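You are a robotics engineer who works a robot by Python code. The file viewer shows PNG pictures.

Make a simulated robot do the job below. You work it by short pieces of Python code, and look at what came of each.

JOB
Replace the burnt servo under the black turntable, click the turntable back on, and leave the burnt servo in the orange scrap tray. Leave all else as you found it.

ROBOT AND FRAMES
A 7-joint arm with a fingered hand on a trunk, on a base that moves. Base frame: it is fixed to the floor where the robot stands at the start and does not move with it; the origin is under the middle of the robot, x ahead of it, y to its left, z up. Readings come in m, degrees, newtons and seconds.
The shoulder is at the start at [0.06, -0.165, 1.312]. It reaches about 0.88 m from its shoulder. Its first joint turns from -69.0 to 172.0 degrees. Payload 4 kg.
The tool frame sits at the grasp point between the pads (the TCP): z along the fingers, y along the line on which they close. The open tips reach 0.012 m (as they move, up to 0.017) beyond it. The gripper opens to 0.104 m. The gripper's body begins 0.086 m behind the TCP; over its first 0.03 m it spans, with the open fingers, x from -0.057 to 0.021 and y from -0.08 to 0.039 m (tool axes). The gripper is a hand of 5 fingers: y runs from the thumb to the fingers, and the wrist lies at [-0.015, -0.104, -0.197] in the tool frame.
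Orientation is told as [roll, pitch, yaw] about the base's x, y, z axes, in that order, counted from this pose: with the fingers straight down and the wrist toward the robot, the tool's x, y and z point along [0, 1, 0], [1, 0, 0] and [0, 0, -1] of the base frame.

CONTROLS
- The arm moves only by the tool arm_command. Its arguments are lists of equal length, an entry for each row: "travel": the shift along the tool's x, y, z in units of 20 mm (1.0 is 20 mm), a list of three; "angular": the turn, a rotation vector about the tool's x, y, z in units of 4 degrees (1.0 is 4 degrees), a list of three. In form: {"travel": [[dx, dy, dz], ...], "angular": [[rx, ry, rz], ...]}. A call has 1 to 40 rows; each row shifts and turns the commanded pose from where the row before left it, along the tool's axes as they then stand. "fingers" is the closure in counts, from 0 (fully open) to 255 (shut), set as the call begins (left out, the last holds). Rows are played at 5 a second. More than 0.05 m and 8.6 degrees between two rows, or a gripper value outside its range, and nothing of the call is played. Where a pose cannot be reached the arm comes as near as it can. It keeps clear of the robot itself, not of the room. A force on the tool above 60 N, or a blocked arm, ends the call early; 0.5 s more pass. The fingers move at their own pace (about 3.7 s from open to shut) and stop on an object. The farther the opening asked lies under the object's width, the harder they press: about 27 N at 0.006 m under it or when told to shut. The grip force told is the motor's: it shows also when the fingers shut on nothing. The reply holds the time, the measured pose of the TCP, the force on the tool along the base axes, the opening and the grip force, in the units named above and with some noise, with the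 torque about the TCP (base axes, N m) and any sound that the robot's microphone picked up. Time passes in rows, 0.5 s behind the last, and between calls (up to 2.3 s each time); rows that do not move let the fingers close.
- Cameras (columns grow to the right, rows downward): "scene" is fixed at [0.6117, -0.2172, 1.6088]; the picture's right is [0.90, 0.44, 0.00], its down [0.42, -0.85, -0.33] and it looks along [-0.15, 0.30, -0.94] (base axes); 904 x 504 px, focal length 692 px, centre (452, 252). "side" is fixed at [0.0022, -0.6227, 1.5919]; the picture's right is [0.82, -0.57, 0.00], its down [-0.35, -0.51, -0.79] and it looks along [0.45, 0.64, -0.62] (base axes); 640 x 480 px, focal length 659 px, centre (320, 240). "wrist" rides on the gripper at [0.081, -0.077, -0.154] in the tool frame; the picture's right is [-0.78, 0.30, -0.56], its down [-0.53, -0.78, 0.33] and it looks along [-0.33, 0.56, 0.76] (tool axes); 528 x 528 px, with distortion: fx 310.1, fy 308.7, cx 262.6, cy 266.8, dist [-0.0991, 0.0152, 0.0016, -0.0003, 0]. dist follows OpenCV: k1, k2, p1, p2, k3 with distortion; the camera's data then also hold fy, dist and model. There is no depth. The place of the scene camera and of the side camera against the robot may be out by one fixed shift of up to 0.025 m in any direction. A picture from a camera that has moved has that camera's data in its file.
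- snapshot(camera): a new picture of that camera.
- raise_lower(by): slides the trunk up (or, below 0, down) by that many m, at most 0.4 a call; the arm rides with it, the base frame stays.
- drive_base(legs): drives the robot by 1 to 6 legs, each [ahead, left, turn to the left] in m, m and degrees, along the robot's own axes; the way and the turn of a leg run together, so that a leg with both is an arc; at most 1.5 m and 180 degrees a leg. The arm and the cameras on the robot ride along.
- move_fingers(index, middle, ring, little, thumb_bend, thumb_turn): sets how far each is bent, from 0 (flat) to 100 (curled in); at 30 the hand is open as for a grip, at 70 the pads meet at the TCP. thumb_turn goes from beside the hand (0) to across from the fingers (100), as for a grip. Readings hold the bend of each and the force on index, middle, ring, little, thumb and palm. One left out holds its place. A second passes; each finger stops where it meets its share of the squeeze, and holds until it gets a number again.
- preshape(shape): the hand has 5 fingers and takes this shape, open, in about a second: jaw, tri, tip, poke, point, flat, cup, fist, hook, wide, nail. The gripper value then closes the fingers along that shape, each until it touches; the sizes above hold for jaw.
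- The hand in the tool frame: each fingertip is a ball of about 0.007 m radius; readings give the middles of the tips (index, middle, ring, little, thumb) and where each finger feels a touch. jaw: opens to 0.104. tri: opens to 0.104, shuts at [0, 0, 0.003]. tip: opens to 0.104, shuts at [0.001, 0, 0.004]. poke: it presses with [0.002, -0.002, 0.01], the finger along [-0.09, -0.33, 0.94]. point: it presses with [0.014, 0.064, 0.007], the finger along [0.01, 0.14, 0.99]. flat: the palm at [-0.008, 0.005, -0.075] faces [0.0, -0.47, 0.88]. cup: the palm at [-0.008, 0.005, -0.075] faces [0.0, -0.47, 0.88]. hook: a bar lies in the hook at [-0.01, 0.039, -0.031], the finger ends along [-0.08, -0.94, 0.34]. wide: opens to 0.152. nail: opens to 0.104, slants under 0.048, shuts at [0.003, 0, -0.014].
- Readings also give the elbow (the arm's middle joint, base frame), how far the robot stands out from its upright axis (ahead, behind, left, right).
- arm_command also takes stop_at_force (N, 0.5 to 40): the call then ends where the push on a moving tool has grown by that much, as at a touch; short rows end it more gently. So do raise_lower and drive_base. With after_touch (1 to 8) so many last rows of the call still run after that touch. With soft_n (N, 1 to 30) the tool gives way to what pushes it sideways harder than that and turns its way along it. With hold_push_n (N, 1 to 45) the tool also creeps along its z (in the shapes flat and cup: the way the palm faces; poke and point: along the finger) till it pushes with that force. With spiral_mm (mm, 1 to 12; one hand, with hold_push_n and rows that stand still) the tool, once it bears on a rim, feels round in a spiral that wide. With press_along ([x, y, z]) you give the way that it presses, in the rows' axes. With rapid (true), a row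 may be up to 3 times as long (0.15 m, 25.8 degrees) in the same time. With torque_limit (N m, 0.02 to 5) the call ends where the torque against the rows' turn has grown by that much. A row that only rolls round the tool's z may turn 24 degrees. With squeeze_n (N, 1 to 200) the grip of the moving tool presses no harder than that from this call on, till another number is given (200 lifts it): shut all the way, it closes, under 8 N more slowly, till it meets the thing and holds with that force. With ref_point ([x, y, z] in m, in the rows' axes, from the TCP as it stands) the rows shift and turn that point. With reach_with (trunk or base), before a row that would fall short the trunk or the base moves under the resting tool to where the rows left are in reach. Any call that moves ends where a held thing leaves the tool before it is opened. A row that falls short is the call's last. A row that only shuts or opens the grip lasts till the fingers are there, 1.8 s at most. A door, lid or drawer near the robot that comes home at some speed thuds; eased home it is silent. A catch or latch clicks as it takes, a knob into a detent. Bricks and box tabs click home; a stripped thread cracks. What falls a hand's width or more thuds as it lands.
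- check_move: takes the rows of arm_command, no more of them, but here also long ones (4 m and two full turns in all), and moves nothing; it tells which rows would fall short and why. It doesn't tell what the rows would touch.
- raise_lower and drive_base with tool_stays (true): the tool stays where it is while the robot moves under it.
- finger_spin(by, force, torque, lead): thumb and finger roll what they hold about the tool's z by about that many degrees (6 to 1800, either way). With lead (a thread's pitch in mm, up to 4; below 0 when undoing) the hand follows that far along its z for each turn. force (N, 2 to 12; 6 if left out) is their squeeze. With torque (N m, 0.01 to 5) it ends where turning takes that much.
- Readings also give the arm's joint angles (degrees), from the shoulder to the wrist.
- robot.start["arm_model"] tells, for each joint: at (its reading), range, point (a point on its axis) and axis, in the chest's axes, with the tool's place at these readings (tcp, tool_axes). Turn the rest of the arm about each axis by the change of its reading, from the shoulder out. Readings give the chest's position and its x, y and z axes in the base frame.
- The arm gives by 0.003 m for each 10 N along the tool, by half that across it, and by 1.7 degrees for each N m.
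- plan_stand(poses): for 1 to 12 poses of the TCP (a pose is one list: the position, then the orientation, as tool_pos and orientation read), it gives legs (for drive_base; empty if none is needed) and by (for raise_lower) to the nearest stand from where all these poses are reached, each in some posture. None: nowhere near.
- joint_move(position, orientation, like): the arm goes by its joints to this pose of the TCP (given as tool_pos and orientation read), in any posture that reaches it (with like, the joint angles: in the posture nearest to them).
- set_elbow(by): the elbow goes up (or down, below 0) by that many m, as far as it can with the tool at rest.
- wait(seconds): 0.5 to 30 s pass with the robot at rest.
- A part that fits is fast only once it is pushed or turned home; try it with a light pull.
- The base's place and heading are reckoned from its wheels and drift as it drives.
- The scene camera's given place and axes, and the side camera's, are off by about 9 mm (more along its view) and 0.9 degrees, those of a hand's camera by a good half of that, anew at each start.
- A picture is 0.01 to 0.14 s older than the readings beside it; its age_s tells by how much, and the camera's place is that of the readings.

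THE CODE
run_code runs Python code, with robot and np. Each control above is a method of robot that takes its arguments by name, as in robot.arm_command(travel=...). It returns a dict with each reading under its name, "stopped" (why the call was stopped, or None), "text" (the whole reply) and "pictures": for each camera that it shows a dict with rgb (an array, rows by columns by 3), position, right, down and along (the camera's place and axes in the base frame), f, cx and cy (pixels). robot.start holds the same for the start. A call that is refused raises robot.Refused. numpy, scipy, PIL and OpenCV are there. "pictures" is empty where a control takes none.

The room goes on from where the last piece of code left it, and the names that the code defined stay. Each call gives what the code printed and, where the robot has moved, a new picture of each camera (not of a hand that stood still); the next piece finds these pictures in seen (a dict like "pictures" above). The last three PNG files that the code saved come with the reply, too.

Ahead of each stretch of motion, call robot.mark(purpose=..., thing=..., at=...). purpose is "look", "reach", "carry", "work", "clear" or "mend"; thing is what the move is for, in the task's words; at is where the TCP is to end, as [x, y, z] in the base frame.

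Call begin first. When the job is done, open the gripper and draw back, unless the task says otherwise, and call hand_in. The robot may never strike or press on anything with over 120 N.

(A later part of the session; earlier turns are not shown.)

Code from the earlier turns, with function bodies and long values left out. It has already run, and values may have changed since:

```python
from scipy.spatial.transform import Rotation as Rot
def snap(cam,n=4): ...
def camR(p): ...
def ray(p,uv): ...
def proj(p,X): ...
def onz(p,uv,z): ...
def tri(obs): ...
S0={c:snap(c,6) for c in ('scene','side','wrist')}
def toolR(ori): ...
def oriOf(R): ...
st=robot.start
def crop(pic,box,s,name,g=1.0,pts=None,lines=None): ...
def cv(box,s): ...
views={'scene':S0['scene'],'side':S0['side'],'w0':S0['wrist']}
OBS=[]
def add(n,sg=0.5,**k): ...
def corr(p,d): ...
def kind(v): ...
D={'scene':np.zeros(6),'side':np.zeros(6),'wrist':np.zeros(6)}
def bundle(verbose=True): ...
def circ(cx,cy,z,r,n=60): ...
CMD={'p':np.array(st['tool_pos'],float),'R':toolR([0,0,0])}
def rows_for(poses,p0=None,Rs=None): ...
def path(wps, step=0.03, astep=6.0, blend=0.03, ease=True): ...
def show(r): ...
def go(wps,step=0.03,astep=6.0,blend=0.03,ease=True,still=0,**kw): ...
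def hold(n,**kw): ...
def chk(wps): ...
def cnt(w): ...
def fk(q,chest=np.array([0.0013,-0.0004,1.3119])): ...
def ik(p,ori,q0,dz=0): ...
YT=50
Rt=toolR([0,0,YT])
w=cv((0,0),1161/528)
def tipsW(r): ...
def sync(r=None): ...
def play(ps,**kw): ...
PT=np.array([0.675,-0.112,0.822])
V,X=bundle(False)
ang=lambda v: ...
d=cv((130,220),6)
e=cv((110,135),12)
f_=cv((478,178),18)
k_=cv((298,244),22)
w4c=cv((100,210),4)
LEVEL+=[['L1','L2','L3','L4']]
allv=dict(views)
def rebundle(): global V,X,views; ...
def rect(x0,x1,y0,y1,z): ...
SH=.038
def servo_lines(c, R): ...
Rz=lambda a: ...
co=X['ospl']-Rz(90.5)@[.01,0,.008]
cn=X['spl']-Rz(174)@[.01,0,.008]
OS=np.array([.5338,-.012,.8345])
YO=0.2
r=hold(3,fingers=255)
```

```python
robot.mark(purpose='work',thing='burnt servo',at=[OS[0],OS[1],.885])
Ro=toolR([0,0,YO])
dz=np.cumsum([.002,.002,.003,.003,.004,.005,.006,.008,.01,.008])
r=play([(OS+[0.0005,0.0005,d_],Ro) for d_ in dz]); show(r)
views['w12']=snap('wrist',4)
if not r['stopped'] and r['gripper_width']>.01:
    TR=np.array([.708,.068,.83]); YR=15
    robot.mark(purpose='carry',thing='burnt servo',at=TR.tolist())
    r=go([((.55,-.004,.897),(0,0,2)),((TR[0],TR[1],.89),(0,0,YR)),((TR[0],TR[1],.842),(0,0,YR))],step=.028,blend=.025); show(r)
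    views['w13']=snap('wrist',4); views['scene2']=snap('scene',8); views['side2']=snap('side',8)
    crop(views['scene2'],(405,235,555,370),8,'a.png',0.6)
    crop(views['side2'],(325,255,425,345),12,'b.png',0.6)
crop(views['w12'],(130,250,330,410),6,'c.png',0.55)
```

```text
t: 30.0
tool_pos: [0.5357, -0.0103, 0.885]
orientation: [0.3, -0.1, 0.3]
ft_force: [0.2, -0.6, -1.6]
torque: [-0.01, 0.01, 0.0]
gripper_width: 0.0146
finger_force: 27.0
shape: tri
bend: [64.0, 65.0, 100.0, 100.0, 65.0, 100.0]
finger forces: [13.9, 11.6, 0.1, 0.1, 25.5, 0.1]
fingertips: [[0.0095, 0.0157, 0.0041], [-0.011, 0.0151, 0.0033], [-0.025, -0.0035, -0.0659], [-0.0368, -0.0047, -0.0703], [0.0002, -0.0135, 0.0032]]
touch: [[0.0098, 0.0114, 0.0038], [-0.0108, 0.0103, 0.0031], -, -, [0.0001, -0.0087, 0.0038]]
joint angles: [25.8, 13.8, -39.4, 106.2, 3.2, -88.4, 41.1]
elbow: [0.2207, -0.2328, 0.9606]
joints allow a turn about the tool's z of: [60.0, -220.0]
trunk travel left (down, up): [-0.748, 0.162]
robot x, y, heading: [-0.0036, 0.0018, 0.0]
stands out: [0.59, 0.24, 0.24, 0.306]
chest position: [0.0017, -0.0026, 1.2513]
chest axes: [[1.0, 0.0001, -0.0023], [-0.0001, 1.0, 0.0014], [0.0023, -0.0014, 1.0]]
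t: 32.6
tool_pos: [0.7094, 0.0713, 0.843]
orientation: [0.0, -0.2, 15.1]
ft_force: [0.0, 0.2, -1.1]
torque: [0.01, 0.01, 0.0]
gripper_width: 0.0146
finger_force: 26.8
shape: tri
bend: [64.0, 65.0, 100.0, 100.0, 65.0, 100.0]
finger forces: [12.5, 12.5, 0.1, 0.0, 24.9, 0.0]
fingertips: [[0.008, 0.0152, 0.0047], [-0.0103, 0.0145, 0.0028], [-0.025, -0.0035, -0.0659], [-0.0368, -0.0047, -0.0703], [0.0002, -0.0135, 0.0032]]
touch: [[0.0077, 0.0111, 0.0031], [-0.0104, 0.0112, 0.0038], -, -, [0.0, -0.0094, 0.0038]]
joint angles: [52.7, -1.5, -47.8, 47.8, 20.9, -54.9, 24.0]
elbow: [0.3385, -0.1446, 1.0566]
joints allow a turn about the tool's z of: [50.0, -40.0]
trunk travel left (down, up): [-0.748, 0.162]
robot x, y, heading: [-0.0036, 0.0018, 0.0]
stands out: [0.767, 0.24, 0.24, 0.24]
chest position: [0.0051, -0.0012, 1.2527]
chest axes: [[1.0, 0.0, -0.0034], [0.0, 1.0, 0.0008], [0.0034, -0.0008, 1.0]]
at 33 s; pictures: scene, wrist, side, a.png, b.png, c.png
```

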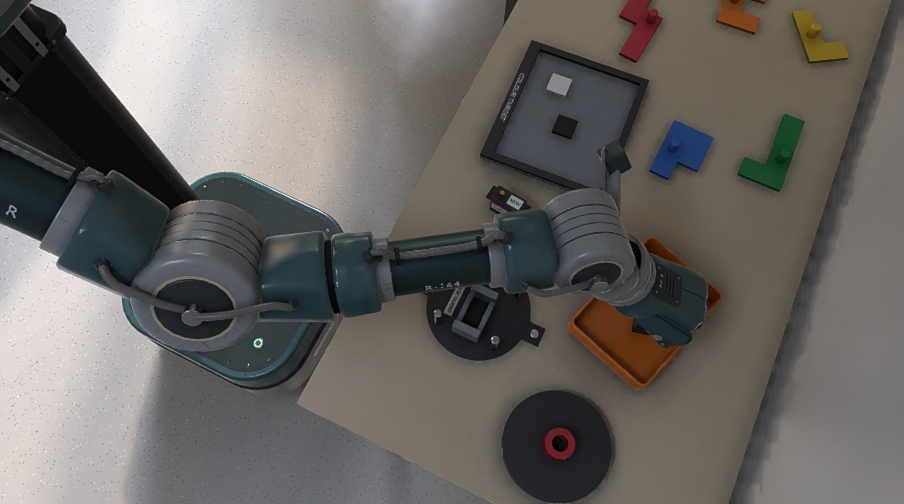

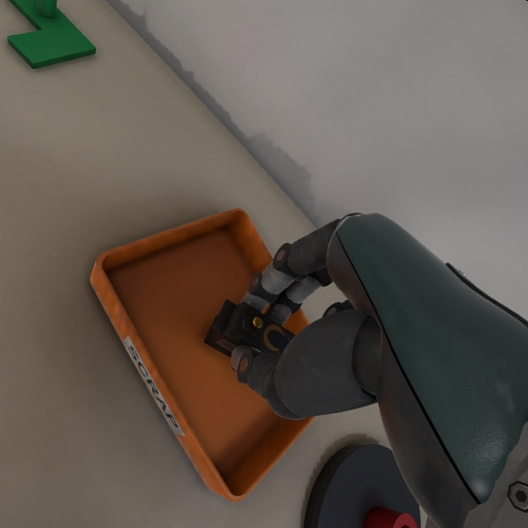

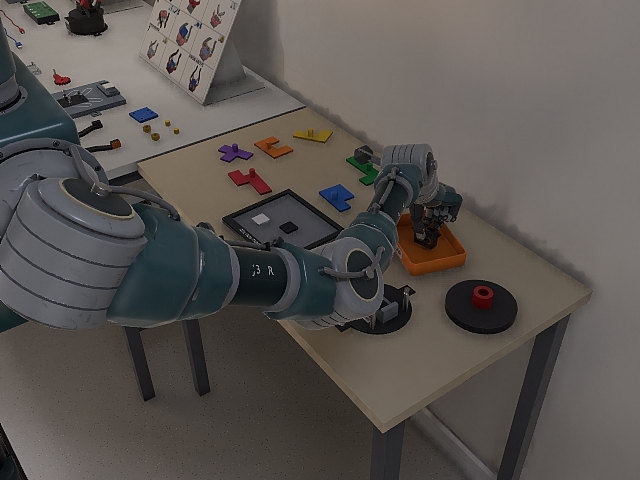

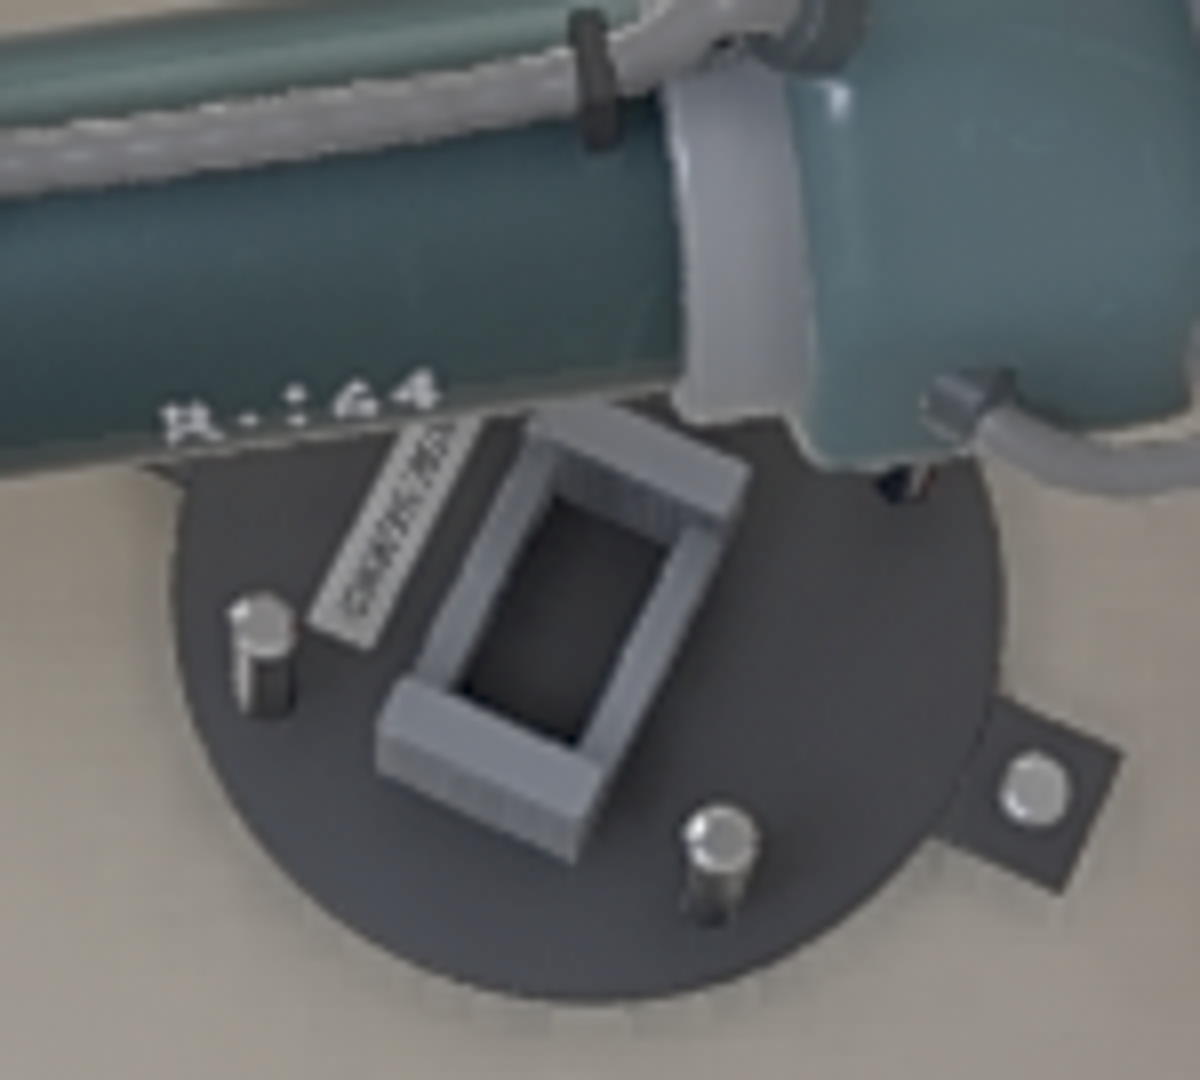

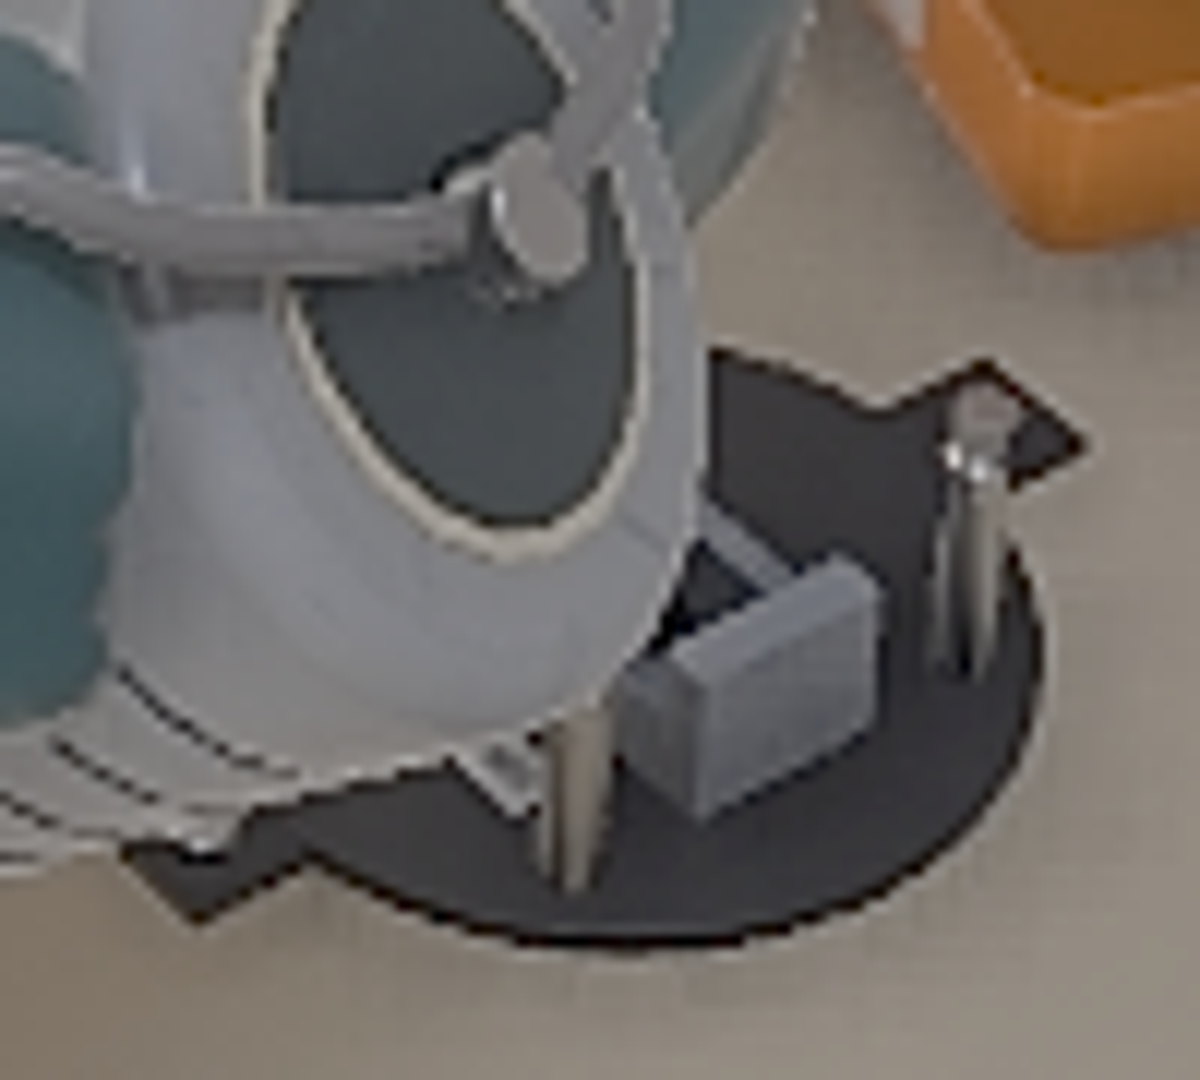

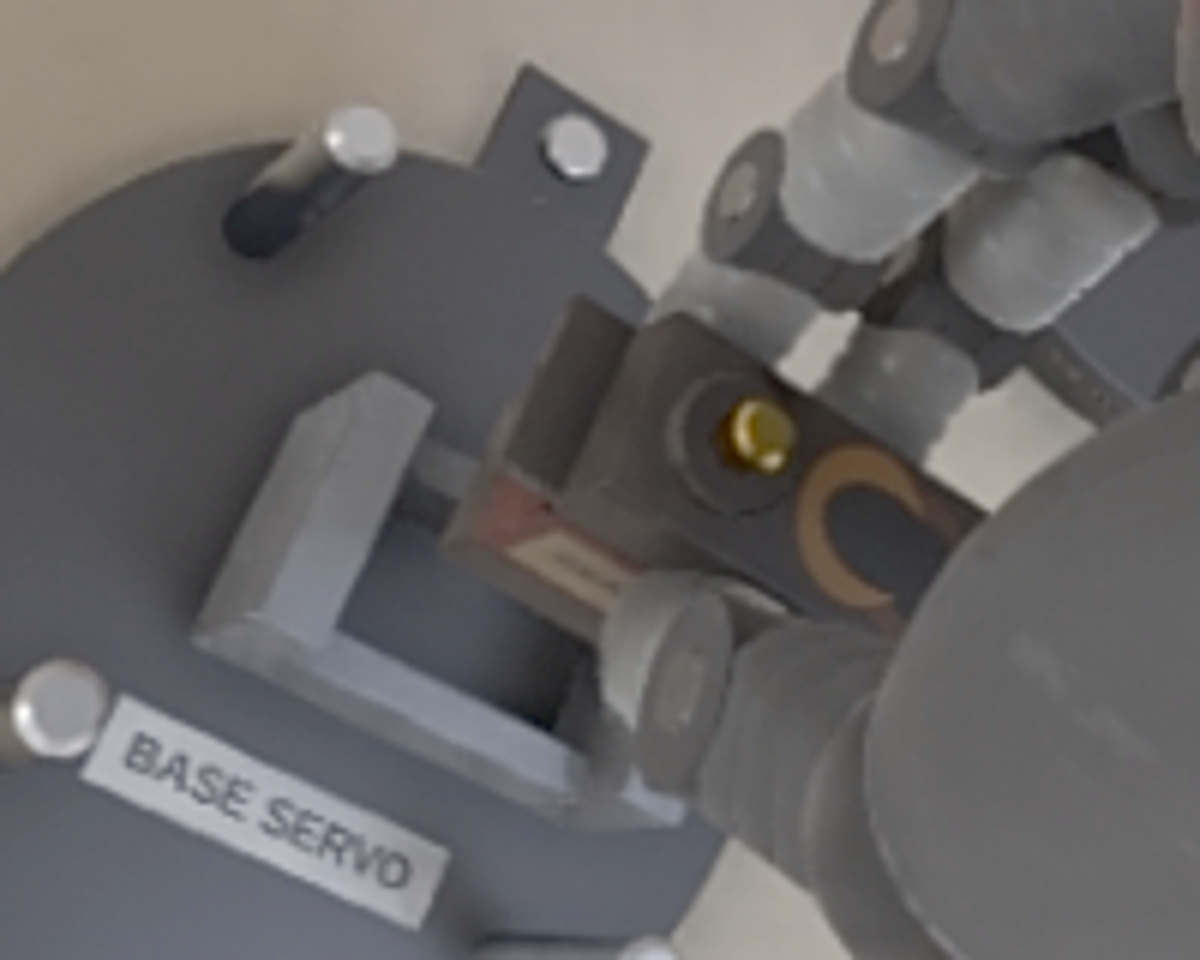

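```python
r=go([((TR[0],TR[1],.820),(0,0,YR))],step=.003,ease=False,stop_at_force=3); show(r)
CMD['p']=np.array([TR[0],TR[1],r['tool_pos'][2]]); CMD['R']=toolR([0,0,YR])
NS=np.array([.5114,.1279,.8285]); YN=83.5
if r['stopped']:
    robot.mark(purpose='clear',thing='burnt servo',at=[TR[0],TR[1],.88])
    r=hold(1,fingers=cnt(.042)); show(r)
wp=[((TR[0],TR[1],.885),(0,0,YR)),((NS[0],NS[1],.885),(0,0,YN)),((NS[0],NS[1],.862),(0,0,YN))]
T,A=rows_for(path(wp,.028,6.5,.02)); print(len(T),robot.check_move(travel=T,angular=A)['text'])
```

```text
t: 34.3
tool_pos: [0.7091, 0.0694, 0.833]
orientation: [0.0, -0.2, 15.1]
ft_force: [0.5, 0.0, -0.5]
torque: [-0.02, 0.05, -0.01]
gripper_width: 0.0147
finger_force: 27.3
shape: tri
bend: [64.0, 64.0, 100.0, 100.0, 65.0, 100.0]
finger forces: [12.0, 13.6, 0.0, 0.1, 25.6, 0.1]
fingertips: [[0.0069, 0.0145, 0.0026], [-0.0103, 0.0145, 0.0028], [-0.025, -0.0035, -0.0659], [-0.0368, -0.0047, -0.0703], [-0.0009, -0.0144, 0.0029]]
touch: [[0.0071, 0.0109, 0.0031], [-0.0106, 0.011, 0.0033], -, -, [-0.0014, -0.009, 0.0028]]
joint angles: [53.6, -0.5, -52.1, 46.7, 23.6, -52.9, 26.1]
elbow: [0.3401, -0.146, 1.0608]
joints allow a turn about the tool's z of: [50.0, -40.0]
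trunk travel left (down, up): [-0.748, 0.162]
robot x, y, heading: [-0.0036, 0.0018, 0.0]
stands out: [0.766, 0.24, 0.24, 0.24]
chest position: [0.0049, -0.0013, 1.2526]
chest axes: [[1.0, 0.0001, -0.0032], [-0.0001, 1.0, 0.0009], [0.0032, -0.0009, 1.0]]
stopped in row 6: the force on the tool changed by as much as was asked; the commanded pose now lies on the row's line, as far along as the tool got
t: 35.8
tool_pos: [0.7091, 0.0692, 0.833]
orientation: [0.0, -0.2, 15.0]
ft_force: [1.2, 0.1, -0.2]
mean force: [-0.01, -0.11, 0.08]
torque: [-0.02, 0.05, -0.01]
gripper_width: 0.0418
finger_force: 0.2
shape: tri
bend: [54.0, 54.0, 96.0, 97.0, 54.0, 100.0]
finger forces: [0.1, 0.0, 0.0, 0.1, 0.0, 0.0]
fingertips: [[0.0087, 0.0282, 0.0042], [-0.0089, 0.0286, 0.0036], [-0.025, -0.0066, -0.0567], [-0.0373, -0.0078, -0.0633], [0.0, -0.0288, 0.0033]]
joint angles: [53.6, -0.5, -52.1, 46.7, 23.6, -52.9, 26.1]
elbow: [0.3401, -0.146, 1.0608]
joints allow a turn about the tool's z of: [50.0, -40.0]
trunk travel left (down, up): [-0.748, 0.162]
robot x, y, heading: [-0.0036, 0.0018, 0.0]
stands out: [0.775, 0.24, 0.24, 0.24]
chest position: [0.0049, -0.0013, 1.2526]
chest axes: [[1.0, 0.0, -0.0033], [0.0, 1.0, 0.0009], [0.0033, -0.0009, 1.0]]
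15 every row is in reach
fingertips at the last pose, as now bent (base frame): [[0.506, 0.158, 0.856], [0.524, 0.156, 0.856], [0.536, 0.119, 0.916], [0.548, 0.117, 0.923], [0.509, 0.1, 0.857]]
at 36 s; pictures: scene, wrist, side
```

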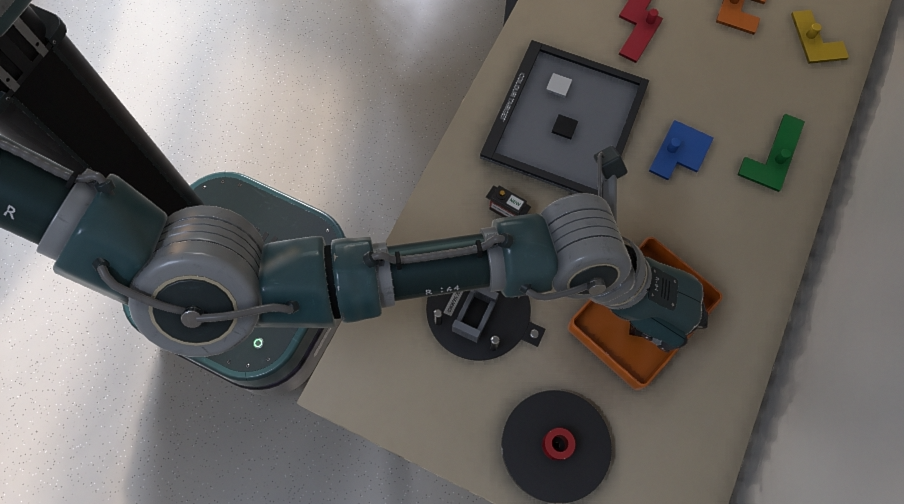

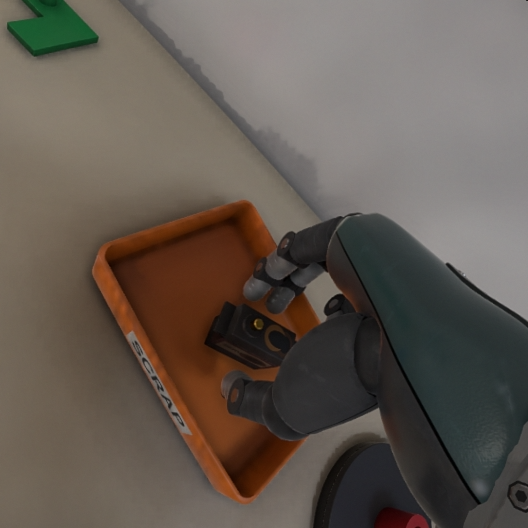

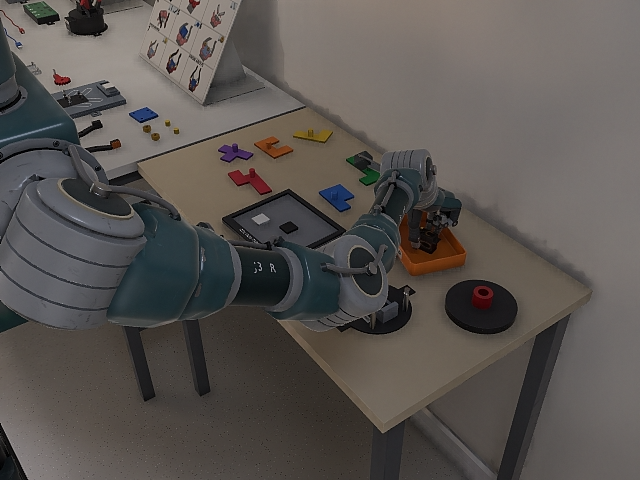

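```python
robot.mark(purpose='reach',thing='new servo',at=NS.tolist())
r=go(wp,.024,6.5,.02); show(r)
views['w14']=snap('wrist',6)
V['w14']=corr(views['w14'],D['wrist'])
SH=.036
def servo_lines(c,R):
    L=[rect(-.02,.02,-.01,.01,0),rect(-.02,.02,-.01,.01,-SH),rect(-.027,.027,-.0095,.0095,-.0085),circ(.01,0,.007,.003)]
    L+=[np.array([[x,y,0],[x,y,-SH]]) for x in(-.02,.02) for y in(-.01,.01)]
    return [l@R.T+c for l in L]
cn=np.array([.5116,.1279,.835])
crop(V['w14'],(160,280,290,390),9,'a.png',0.55,lines=[proj(V['w14'],l) for l in servo_lines(cn,Rz(173.5))])
```

```text
t: 39.3
tool_pos: [0.5126, 0.1282, 0.8606]
orientation: [-0.2, 0.0, 83.7]
ft_force: [0.6, -0.2, 0.1]
torque: [-0.01, -0.02, 0.0]
gripper_width: 0.0418
finger_force: 0.1
shape: tri
bend: [54.0, 54.0, 95.0, 96.0, 54.0, 100.0]
finger forces: [0.0, 0.0, 0.0, 0.1, 0.0, 0.1]
fingertips: [[0.0087, 0.0282, 0.0042], [-0.0089, 0.0286, 0.0036], [-0.025, -0.0066, -0.0567], [-0.0361, -0.0084, -0.0624], [0.0, -0.0288, 0.0033]]
joint angles: [46.6, 12.7, -59.2, 81.2, 64.2, -65.9, -33.2]
elbow: [0.31, -0.2247, 1.0281]
joints allow a turn about the tool's z of: [130.0, -90.0]
trunk travel left (down, up): [-0.748, 0.162]
robot x, y, heading: [-0.0036, 0.0018, 0.0]
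stands out: [0.577, 0.24, 0.24, 0.302]
chest position: [0.0035, -0.0003, 1.2521]
chest axes: [[1.0, 0.0, -0.0028], [0.0, 1.0, 0.0012], [0.0028, -0.0012, 1.0]]
at 39 s; pictures: scene, wrist, side, a.png
```

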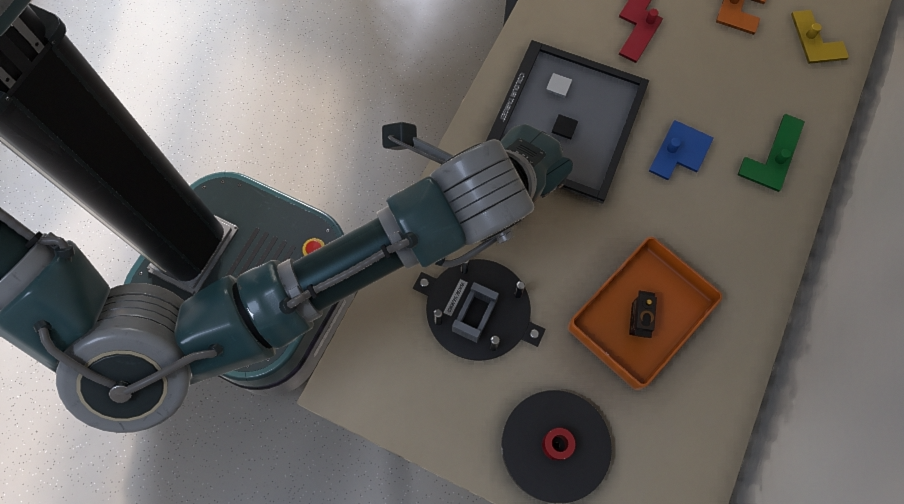

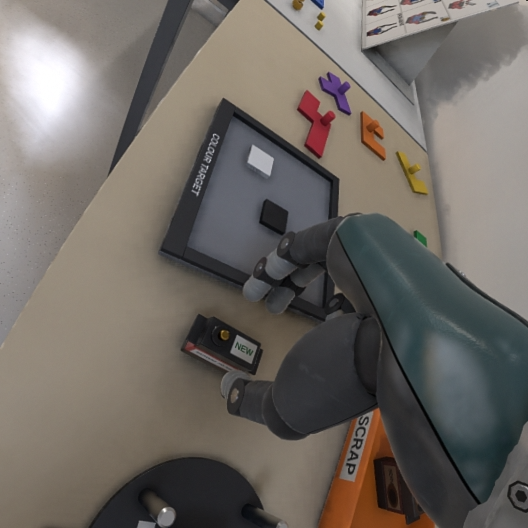

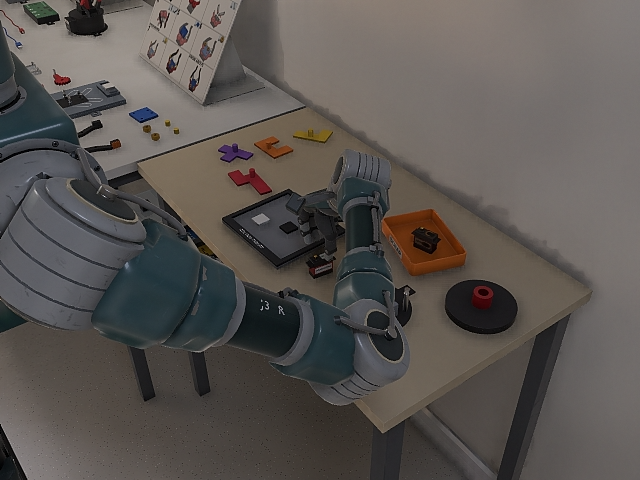

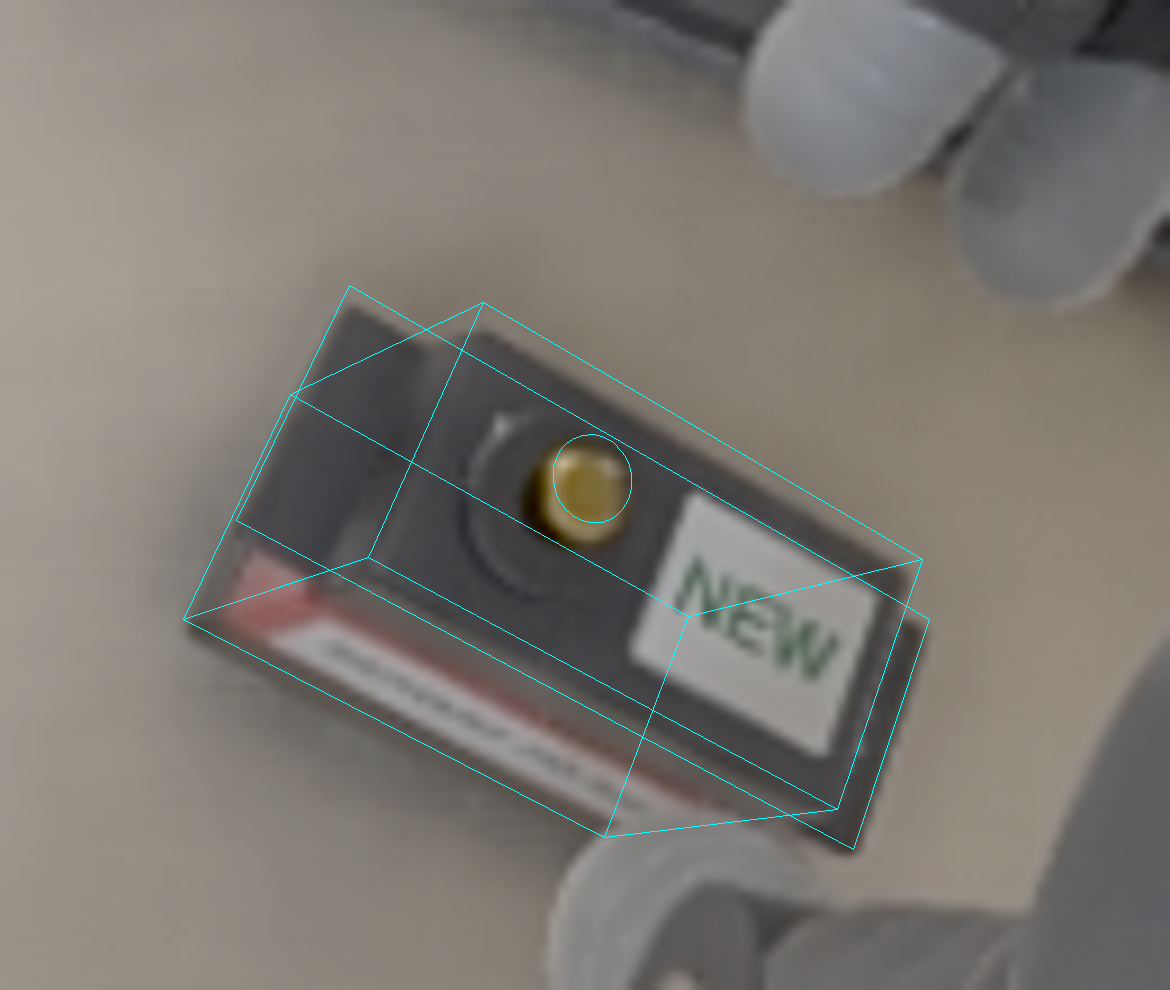

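```python
for k in ('w10','w11','w12','w13'): V[k]=corr(views[k],D['wrist'])
g7=cv((160,250),7); g9=cv((160,280),9)
print('old spline w10',onz(V['w10'],g7(674,517),.847),'w11',onz(V['w11'],g7(677,503),.847))
print('pC w11',onz(V['w11'],g7(1067,363),.8414),X['pC'],'pA',onz(V['w11'],g7(35,745),.8414),X['pA'])
print('new spline',onz(V['w14'],g9(586,494),.842))
Lc=[onz(V['w14'],g9(*p),.8355) for p in [(694,490),(880,594),(825,761),(629,655)]]
print(np.round(Lc,4),ang(Lc[1]-Lc[0]),ang(Lc[2]-Lc[3]))
# tool pose from a picture's nominal camera data
p0=S0['wrist']; Rs=toolR(st['orientation'])
CT=camR(p0)@Rs; cpos=Rs.T@(p0['position']-np.array(st['tool_pos']))
def toolOf(p):
    R=camR(p).T@CT; U,_,Vt=np.linalg.svd(R);R=U@Vt
    return p['position']-R@cpos,R
for k in ('w9','w10','w11','w12','w14'):
    q,R=toolOf(views[k]);print(k,q.round(4),oriOf(R).round(2))
print(cpos)
```

```text
old spline w10 [ 0.53442444 -0.00186239  0.847     ] w11 [ 0.5354458  -0.00222801  0.847     ]
pC w11 [ 0.57115749 -0.03824361  0.8414    ] [ 0.56896696 -0.03745993  0.84146505] pA [0.49932083 0.03276767 0.8414    ] [0.49814144 0.03275135 0.8412731 ]
new spline [0.50154183 0.12783046 0.842     ]
[[0.5124 0.1334 0.8355]
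 [0.5295 0.1316 0.8355]
 [0.5281 0.1185 0.8355]
 [0.5109 0.1205 0.8355]] -5.946837016454107 -6.52394524787156
w9 [ 0.5339 -0.0134  0.8691] [-0.07 -0.14  0.59]
w10 [ 0.5349 -0.011   0.8337] [ 0.12 -0.16  0.11]
w11 [ 0.5348 -0.0116  0.8336] [ 0.08 -0.15  0.05]
w12 [ 0.5353 -0.009   0.8837] [ 0.07 -0.23  0.16]
w14 [0.5126 0.129  0.8606] [-3.000e-01  2.000e-02  8.361e+01]
[ 0.08189675 -0.07714352 -0.15404317]
at 39 s; pictures: none, as the robot has not moved
```

```python
NS=np.array([.5102,.1266,.8297]); YN=83.8
robot.mark(purpose='reach',thing='new servo',at=NS.tolist())
r=go([(NS,(0,0,YN))],step=.012,fingers=cnt(.034)); show(r)
views['w15']=snap('wrist',4)
r=hold(3,fingers=255); show(r); R_N0=r
views['w16']=snap('wrist',6)
crop(views['w15'],(160,250,330,410),7,'a.png',0.55)
crop(views['w16'],(160,250,330,410),7,'b.png',0.55)
```

```text
t: 40.6
tool_pos: [0.5118, 0.1298, 0.8294]
orientation: [-0.2, 0.0, 83.7]
ft_force: [-0.5, 0.7, -0.2]
torque: [0.02, 0.02, 0.01]
gripper_width: 0.0328
finger_force: 0.0
shape: tri
bend: [58.0, 57.0, 95.0, 96.0, 57.0, 100.0]
finger forces: [0.0, 0.0, 0.1, 0.0, 0.0, 0.0]
fingertips: [[0.0093, 0.0235, 0.0044], [-0.0089, 0.0245, 0.004], [-0.0248, -0.0068, -0.0552], [-0.036, -0.0079, -0.0619], [-0.0002, -0.0253, 0.0027]]
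joint angles: [44.4, 12.1, -59.9, 77.9, 63.6, -62.8, -36.3]
elbow: [0.3029, -0.221, 1.0202]
joints allow a turn about the tool's z of: [120.0, -80.0]
trunk travel left (down, up): [-0.748, 0.162]
robot x, y, heading: [-0.0036, 0.0018, 0.0]
stands out: [0.575, 0.24, 0.24, 0.298]
chest position: [0.0034, -0.0002, 1.2521]
chest axes: [[1.0, 0.0, -0.0027], [0.0, 1.0, 0.0011], [0.0027, -0.0011, 1.0]]
t: 42.5
tool_pos: [0.512, 0.1296, 0.8296]
orientation: [-0.2, -0.1, 83.7]
ft_force: [0.2, 0.2, -0.5]
mean force: [-0.16, 0.1, 0.13]
torque: [0.04, 0.0, 0.03]
gripper_width: 0.0141
finger_force: 26.6
shape: tri
bend: [63.0, 64.0, 100.0, 100.0, 65.0, 100.0]
finger forces: [13.5, 12.2, 0.1, 0.1, 25.6, 0.0]
fingertips: [[0.0089, 0.0167, 0.0037], [-0.0097, 0.0156, 0.0035], [-0.0244, -0.007, -0.0625], [-0.0361, -0.0068, -0.0683], [-0.0006, -0.0126, 0.0032]]
touch: [[0.0086, 0.0117, 0.0035], [-0.0103, 0.0123, 0.0043], -, -, [-0.0002, -0.0074, 0.0027]]
joint angles: [44.4, 12.1, -59.9, 78.0, 63.6, -62.8, -36.2]
elbow: [0.3029, -0.221, 1.0202]
joints allow a turn about the tool's z of: [120.0, -80.0]
trunk travel left (down, up): [-0.748, 0.162]
robot x, y, heading: [-0.0036, 0.0018, 0.0]
stands out: [0.576, 0.24, 0.24, 0.299]
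chest position: [0.0034, -0.0002, 1.2521]
chest axes: [[1.0, 0.0, -0.0027], [0.0, 1.0, 0.0011], [0.0027, -0.0011, 1.0]]
at 43 s; pictures: scene, wrist, side, a.png, b.png
```

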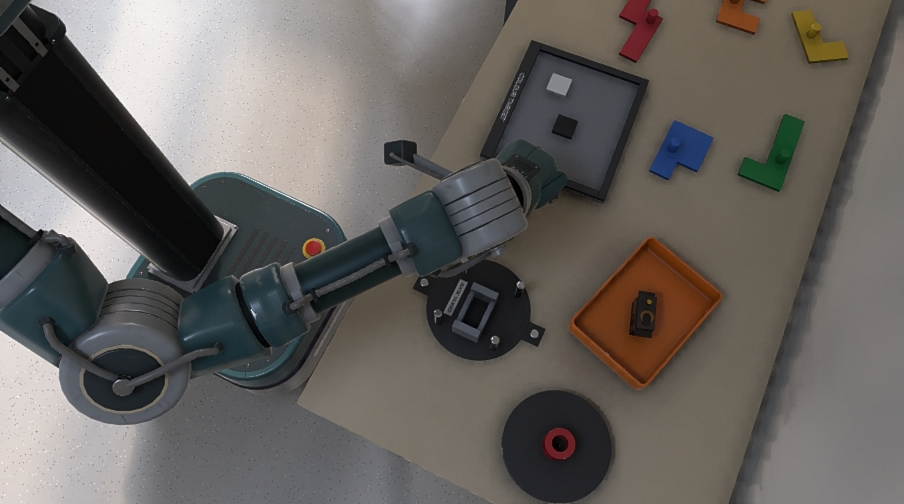

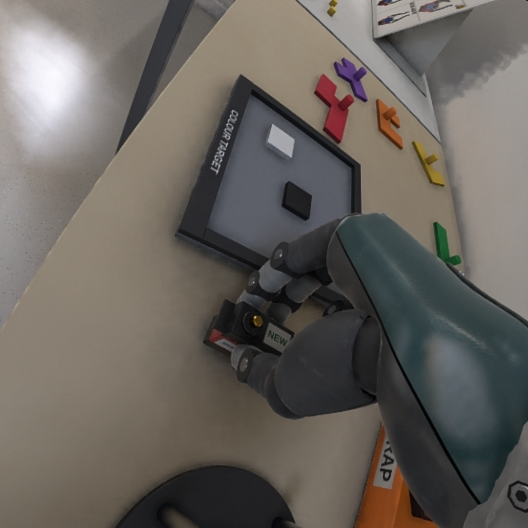

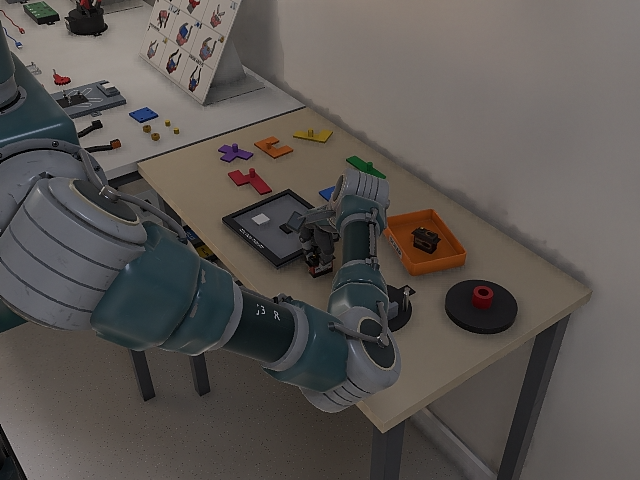

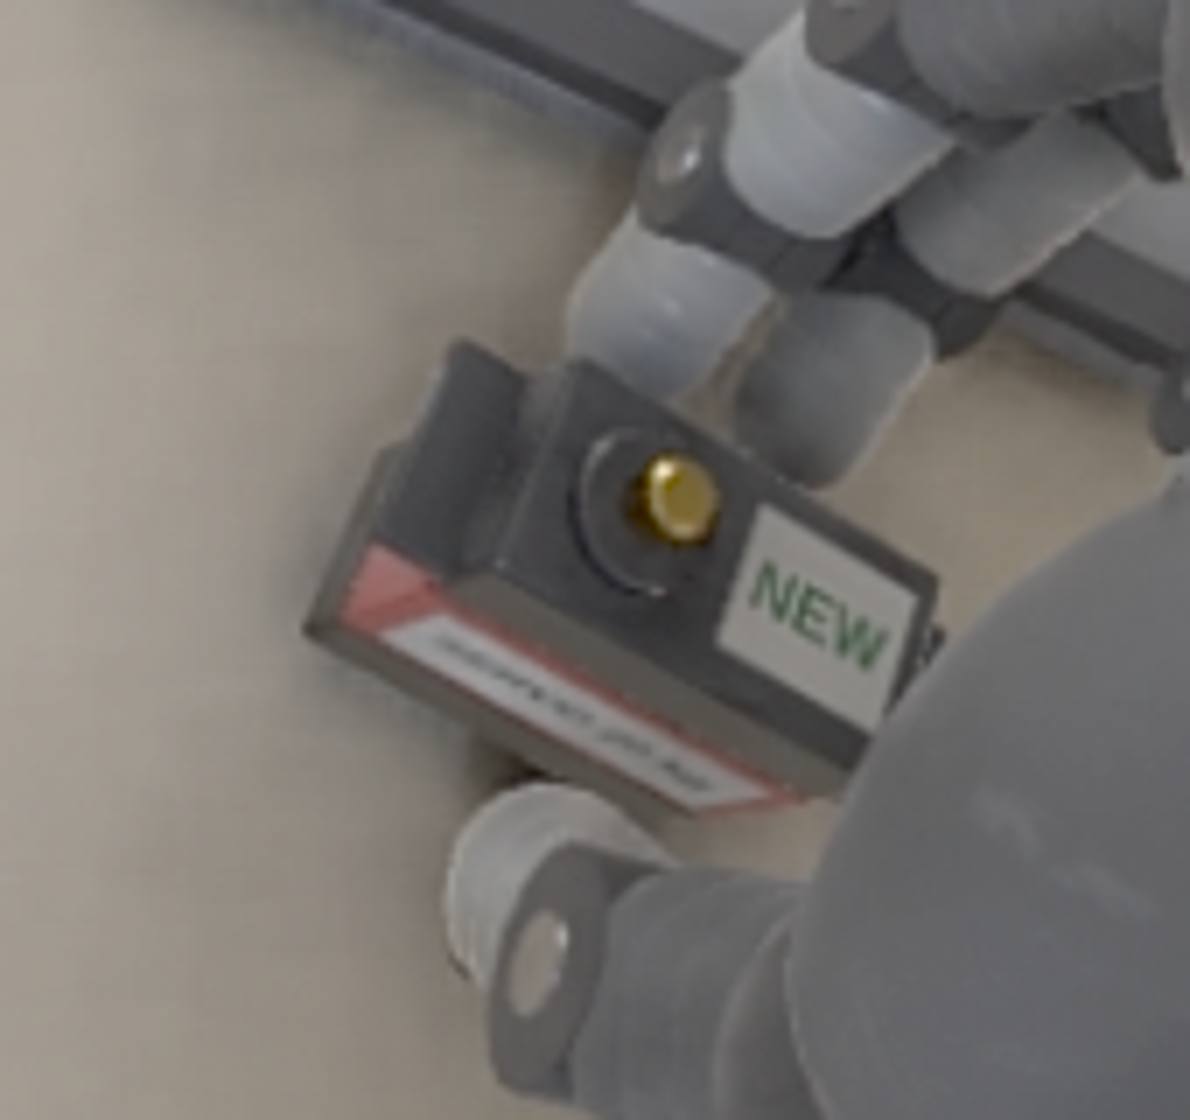

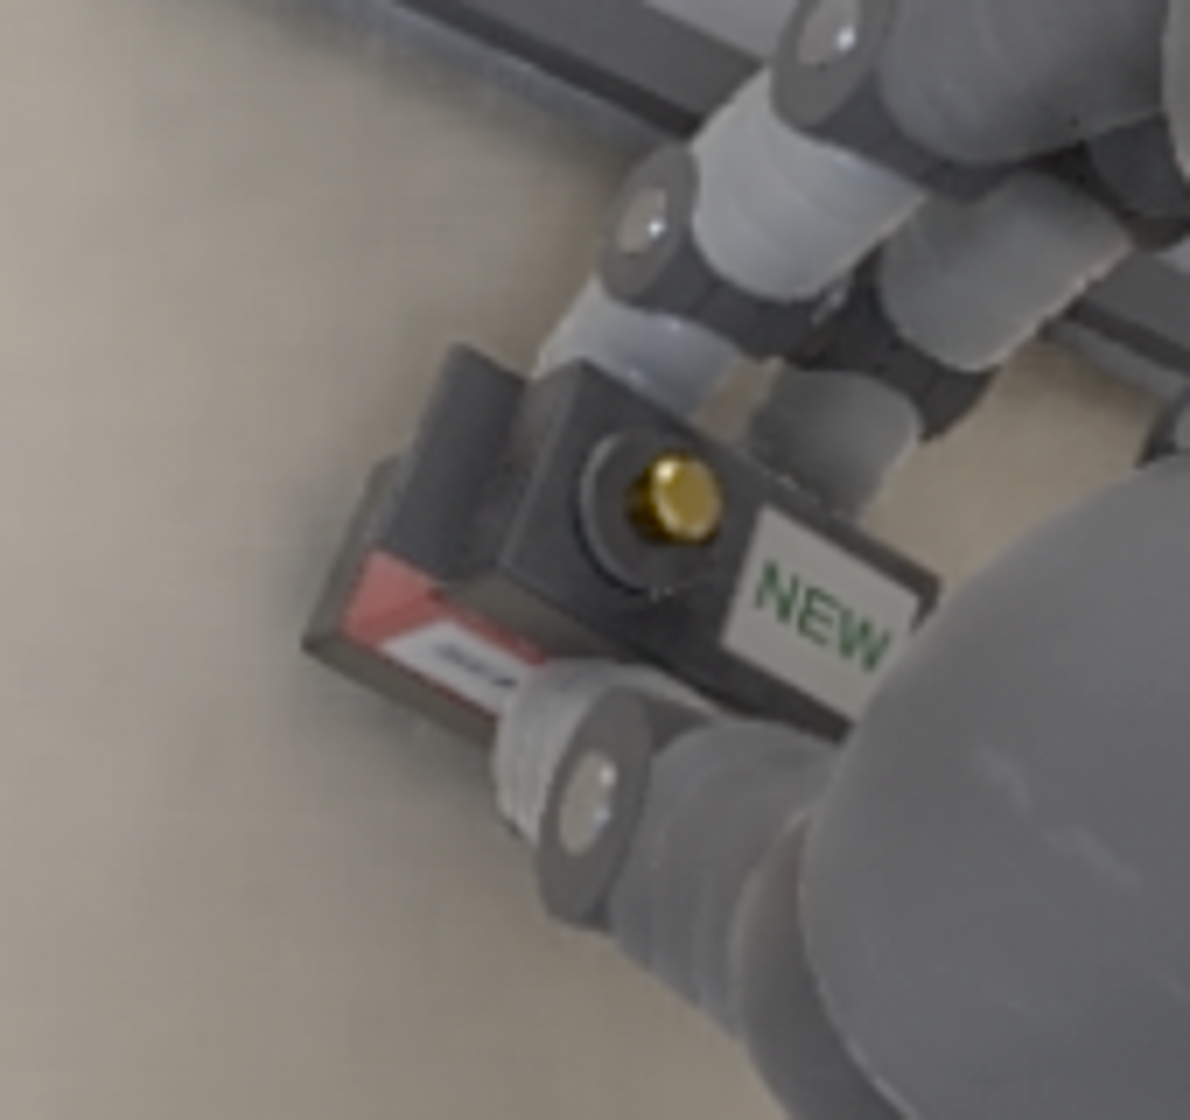

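```python
robot.mark(purpose='carry',thing='new servo',at=[.534,-.012,.833])
wp=[((NS[0],NS[1],.892),(0,0,YN)),((OS[0],OS[1],.892),(0,0,YO)),((OS[0],OS[1],.868),(0,0,YO))]
T,A=rows_for(path(wp,.02,6.5,.02)); c_=robot.check_move(travel=T,angular=A)['text']; print(len(T),c_)
if c_.startswith('every'):
    r=go(wp,.02,6.5,.02); show(r)
    views['w17']=snap('wrist',8); views['side3']=snap('side',8)
    crop(views['w17'],(130,250,330,410),6,'a.png',0.55)
    crop(views['side3'],(335,255,425,335),12,'b.png',0.55)
```

```text
19 every row is in reach
fingertips at the last pose, as now bent (base frame): [[0.551, -0.002, 0.862], [0.551, -0.021, 0.862], [0.528, -0.036, 0.929], [0.528, -0.047, 0.934], [0.522, -0.011, 0.863]]
t: 46.8
tool_pos: [0.5345, -0.011, 0.866]
orientation: [0.1, 0.0, 0.3]
ft_force: [0.7, -0.3, -0.1]
torque: [-0.02, 0.0, 0.0]
gripper_width: 0.0141
finger_force: 27.4
shape: tri
bend: [64.0, 64.0, 100.0, 100.0, 65.0, 100.0]
finger forces: [13.5, 12.3, 0.0, 0.1, 25.8, 0.0]
fingertips: [[0.0071, 0.0154, 0.0043], [-0.0091, 0.0159, 0.004], [-0.0248, -0.0053, -0.0666], [-0.0374, -0.0053, -0.07], [-0.0006, -0.0126, 0.0032]]
touch: [[0.0077, 0.0115, 0.0035], [-0.0093, 0.0102, 0.0027], -, -, [-0.0001, -0.0096, 0.0025]]
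joint angles: [30.0, 19.7, -48.2, 104.3, 7.7, -84.7, 49.7]
elbow: [0.2345, -0.2661, 0.9802]
joints allow a turn about the tool's z of: [70.0, -220.0]
trunk travel left (down, up): [-0.748, 0.162]
robot x, y, heading: [-0.0036, 0.0018, 0.0]
stands out: [0.589, 0.24, 0.24, 0.341]
chest position: [0.0039, -0.0024, 1.255]
chest axes: [[1.0, 0.0, -0.0023], [0.0, 1.0, 0.0017], [0.0023, -0.0017, 1.0]]
at 47 s; pictures: scene, wrist, side, a.png, b.png
```

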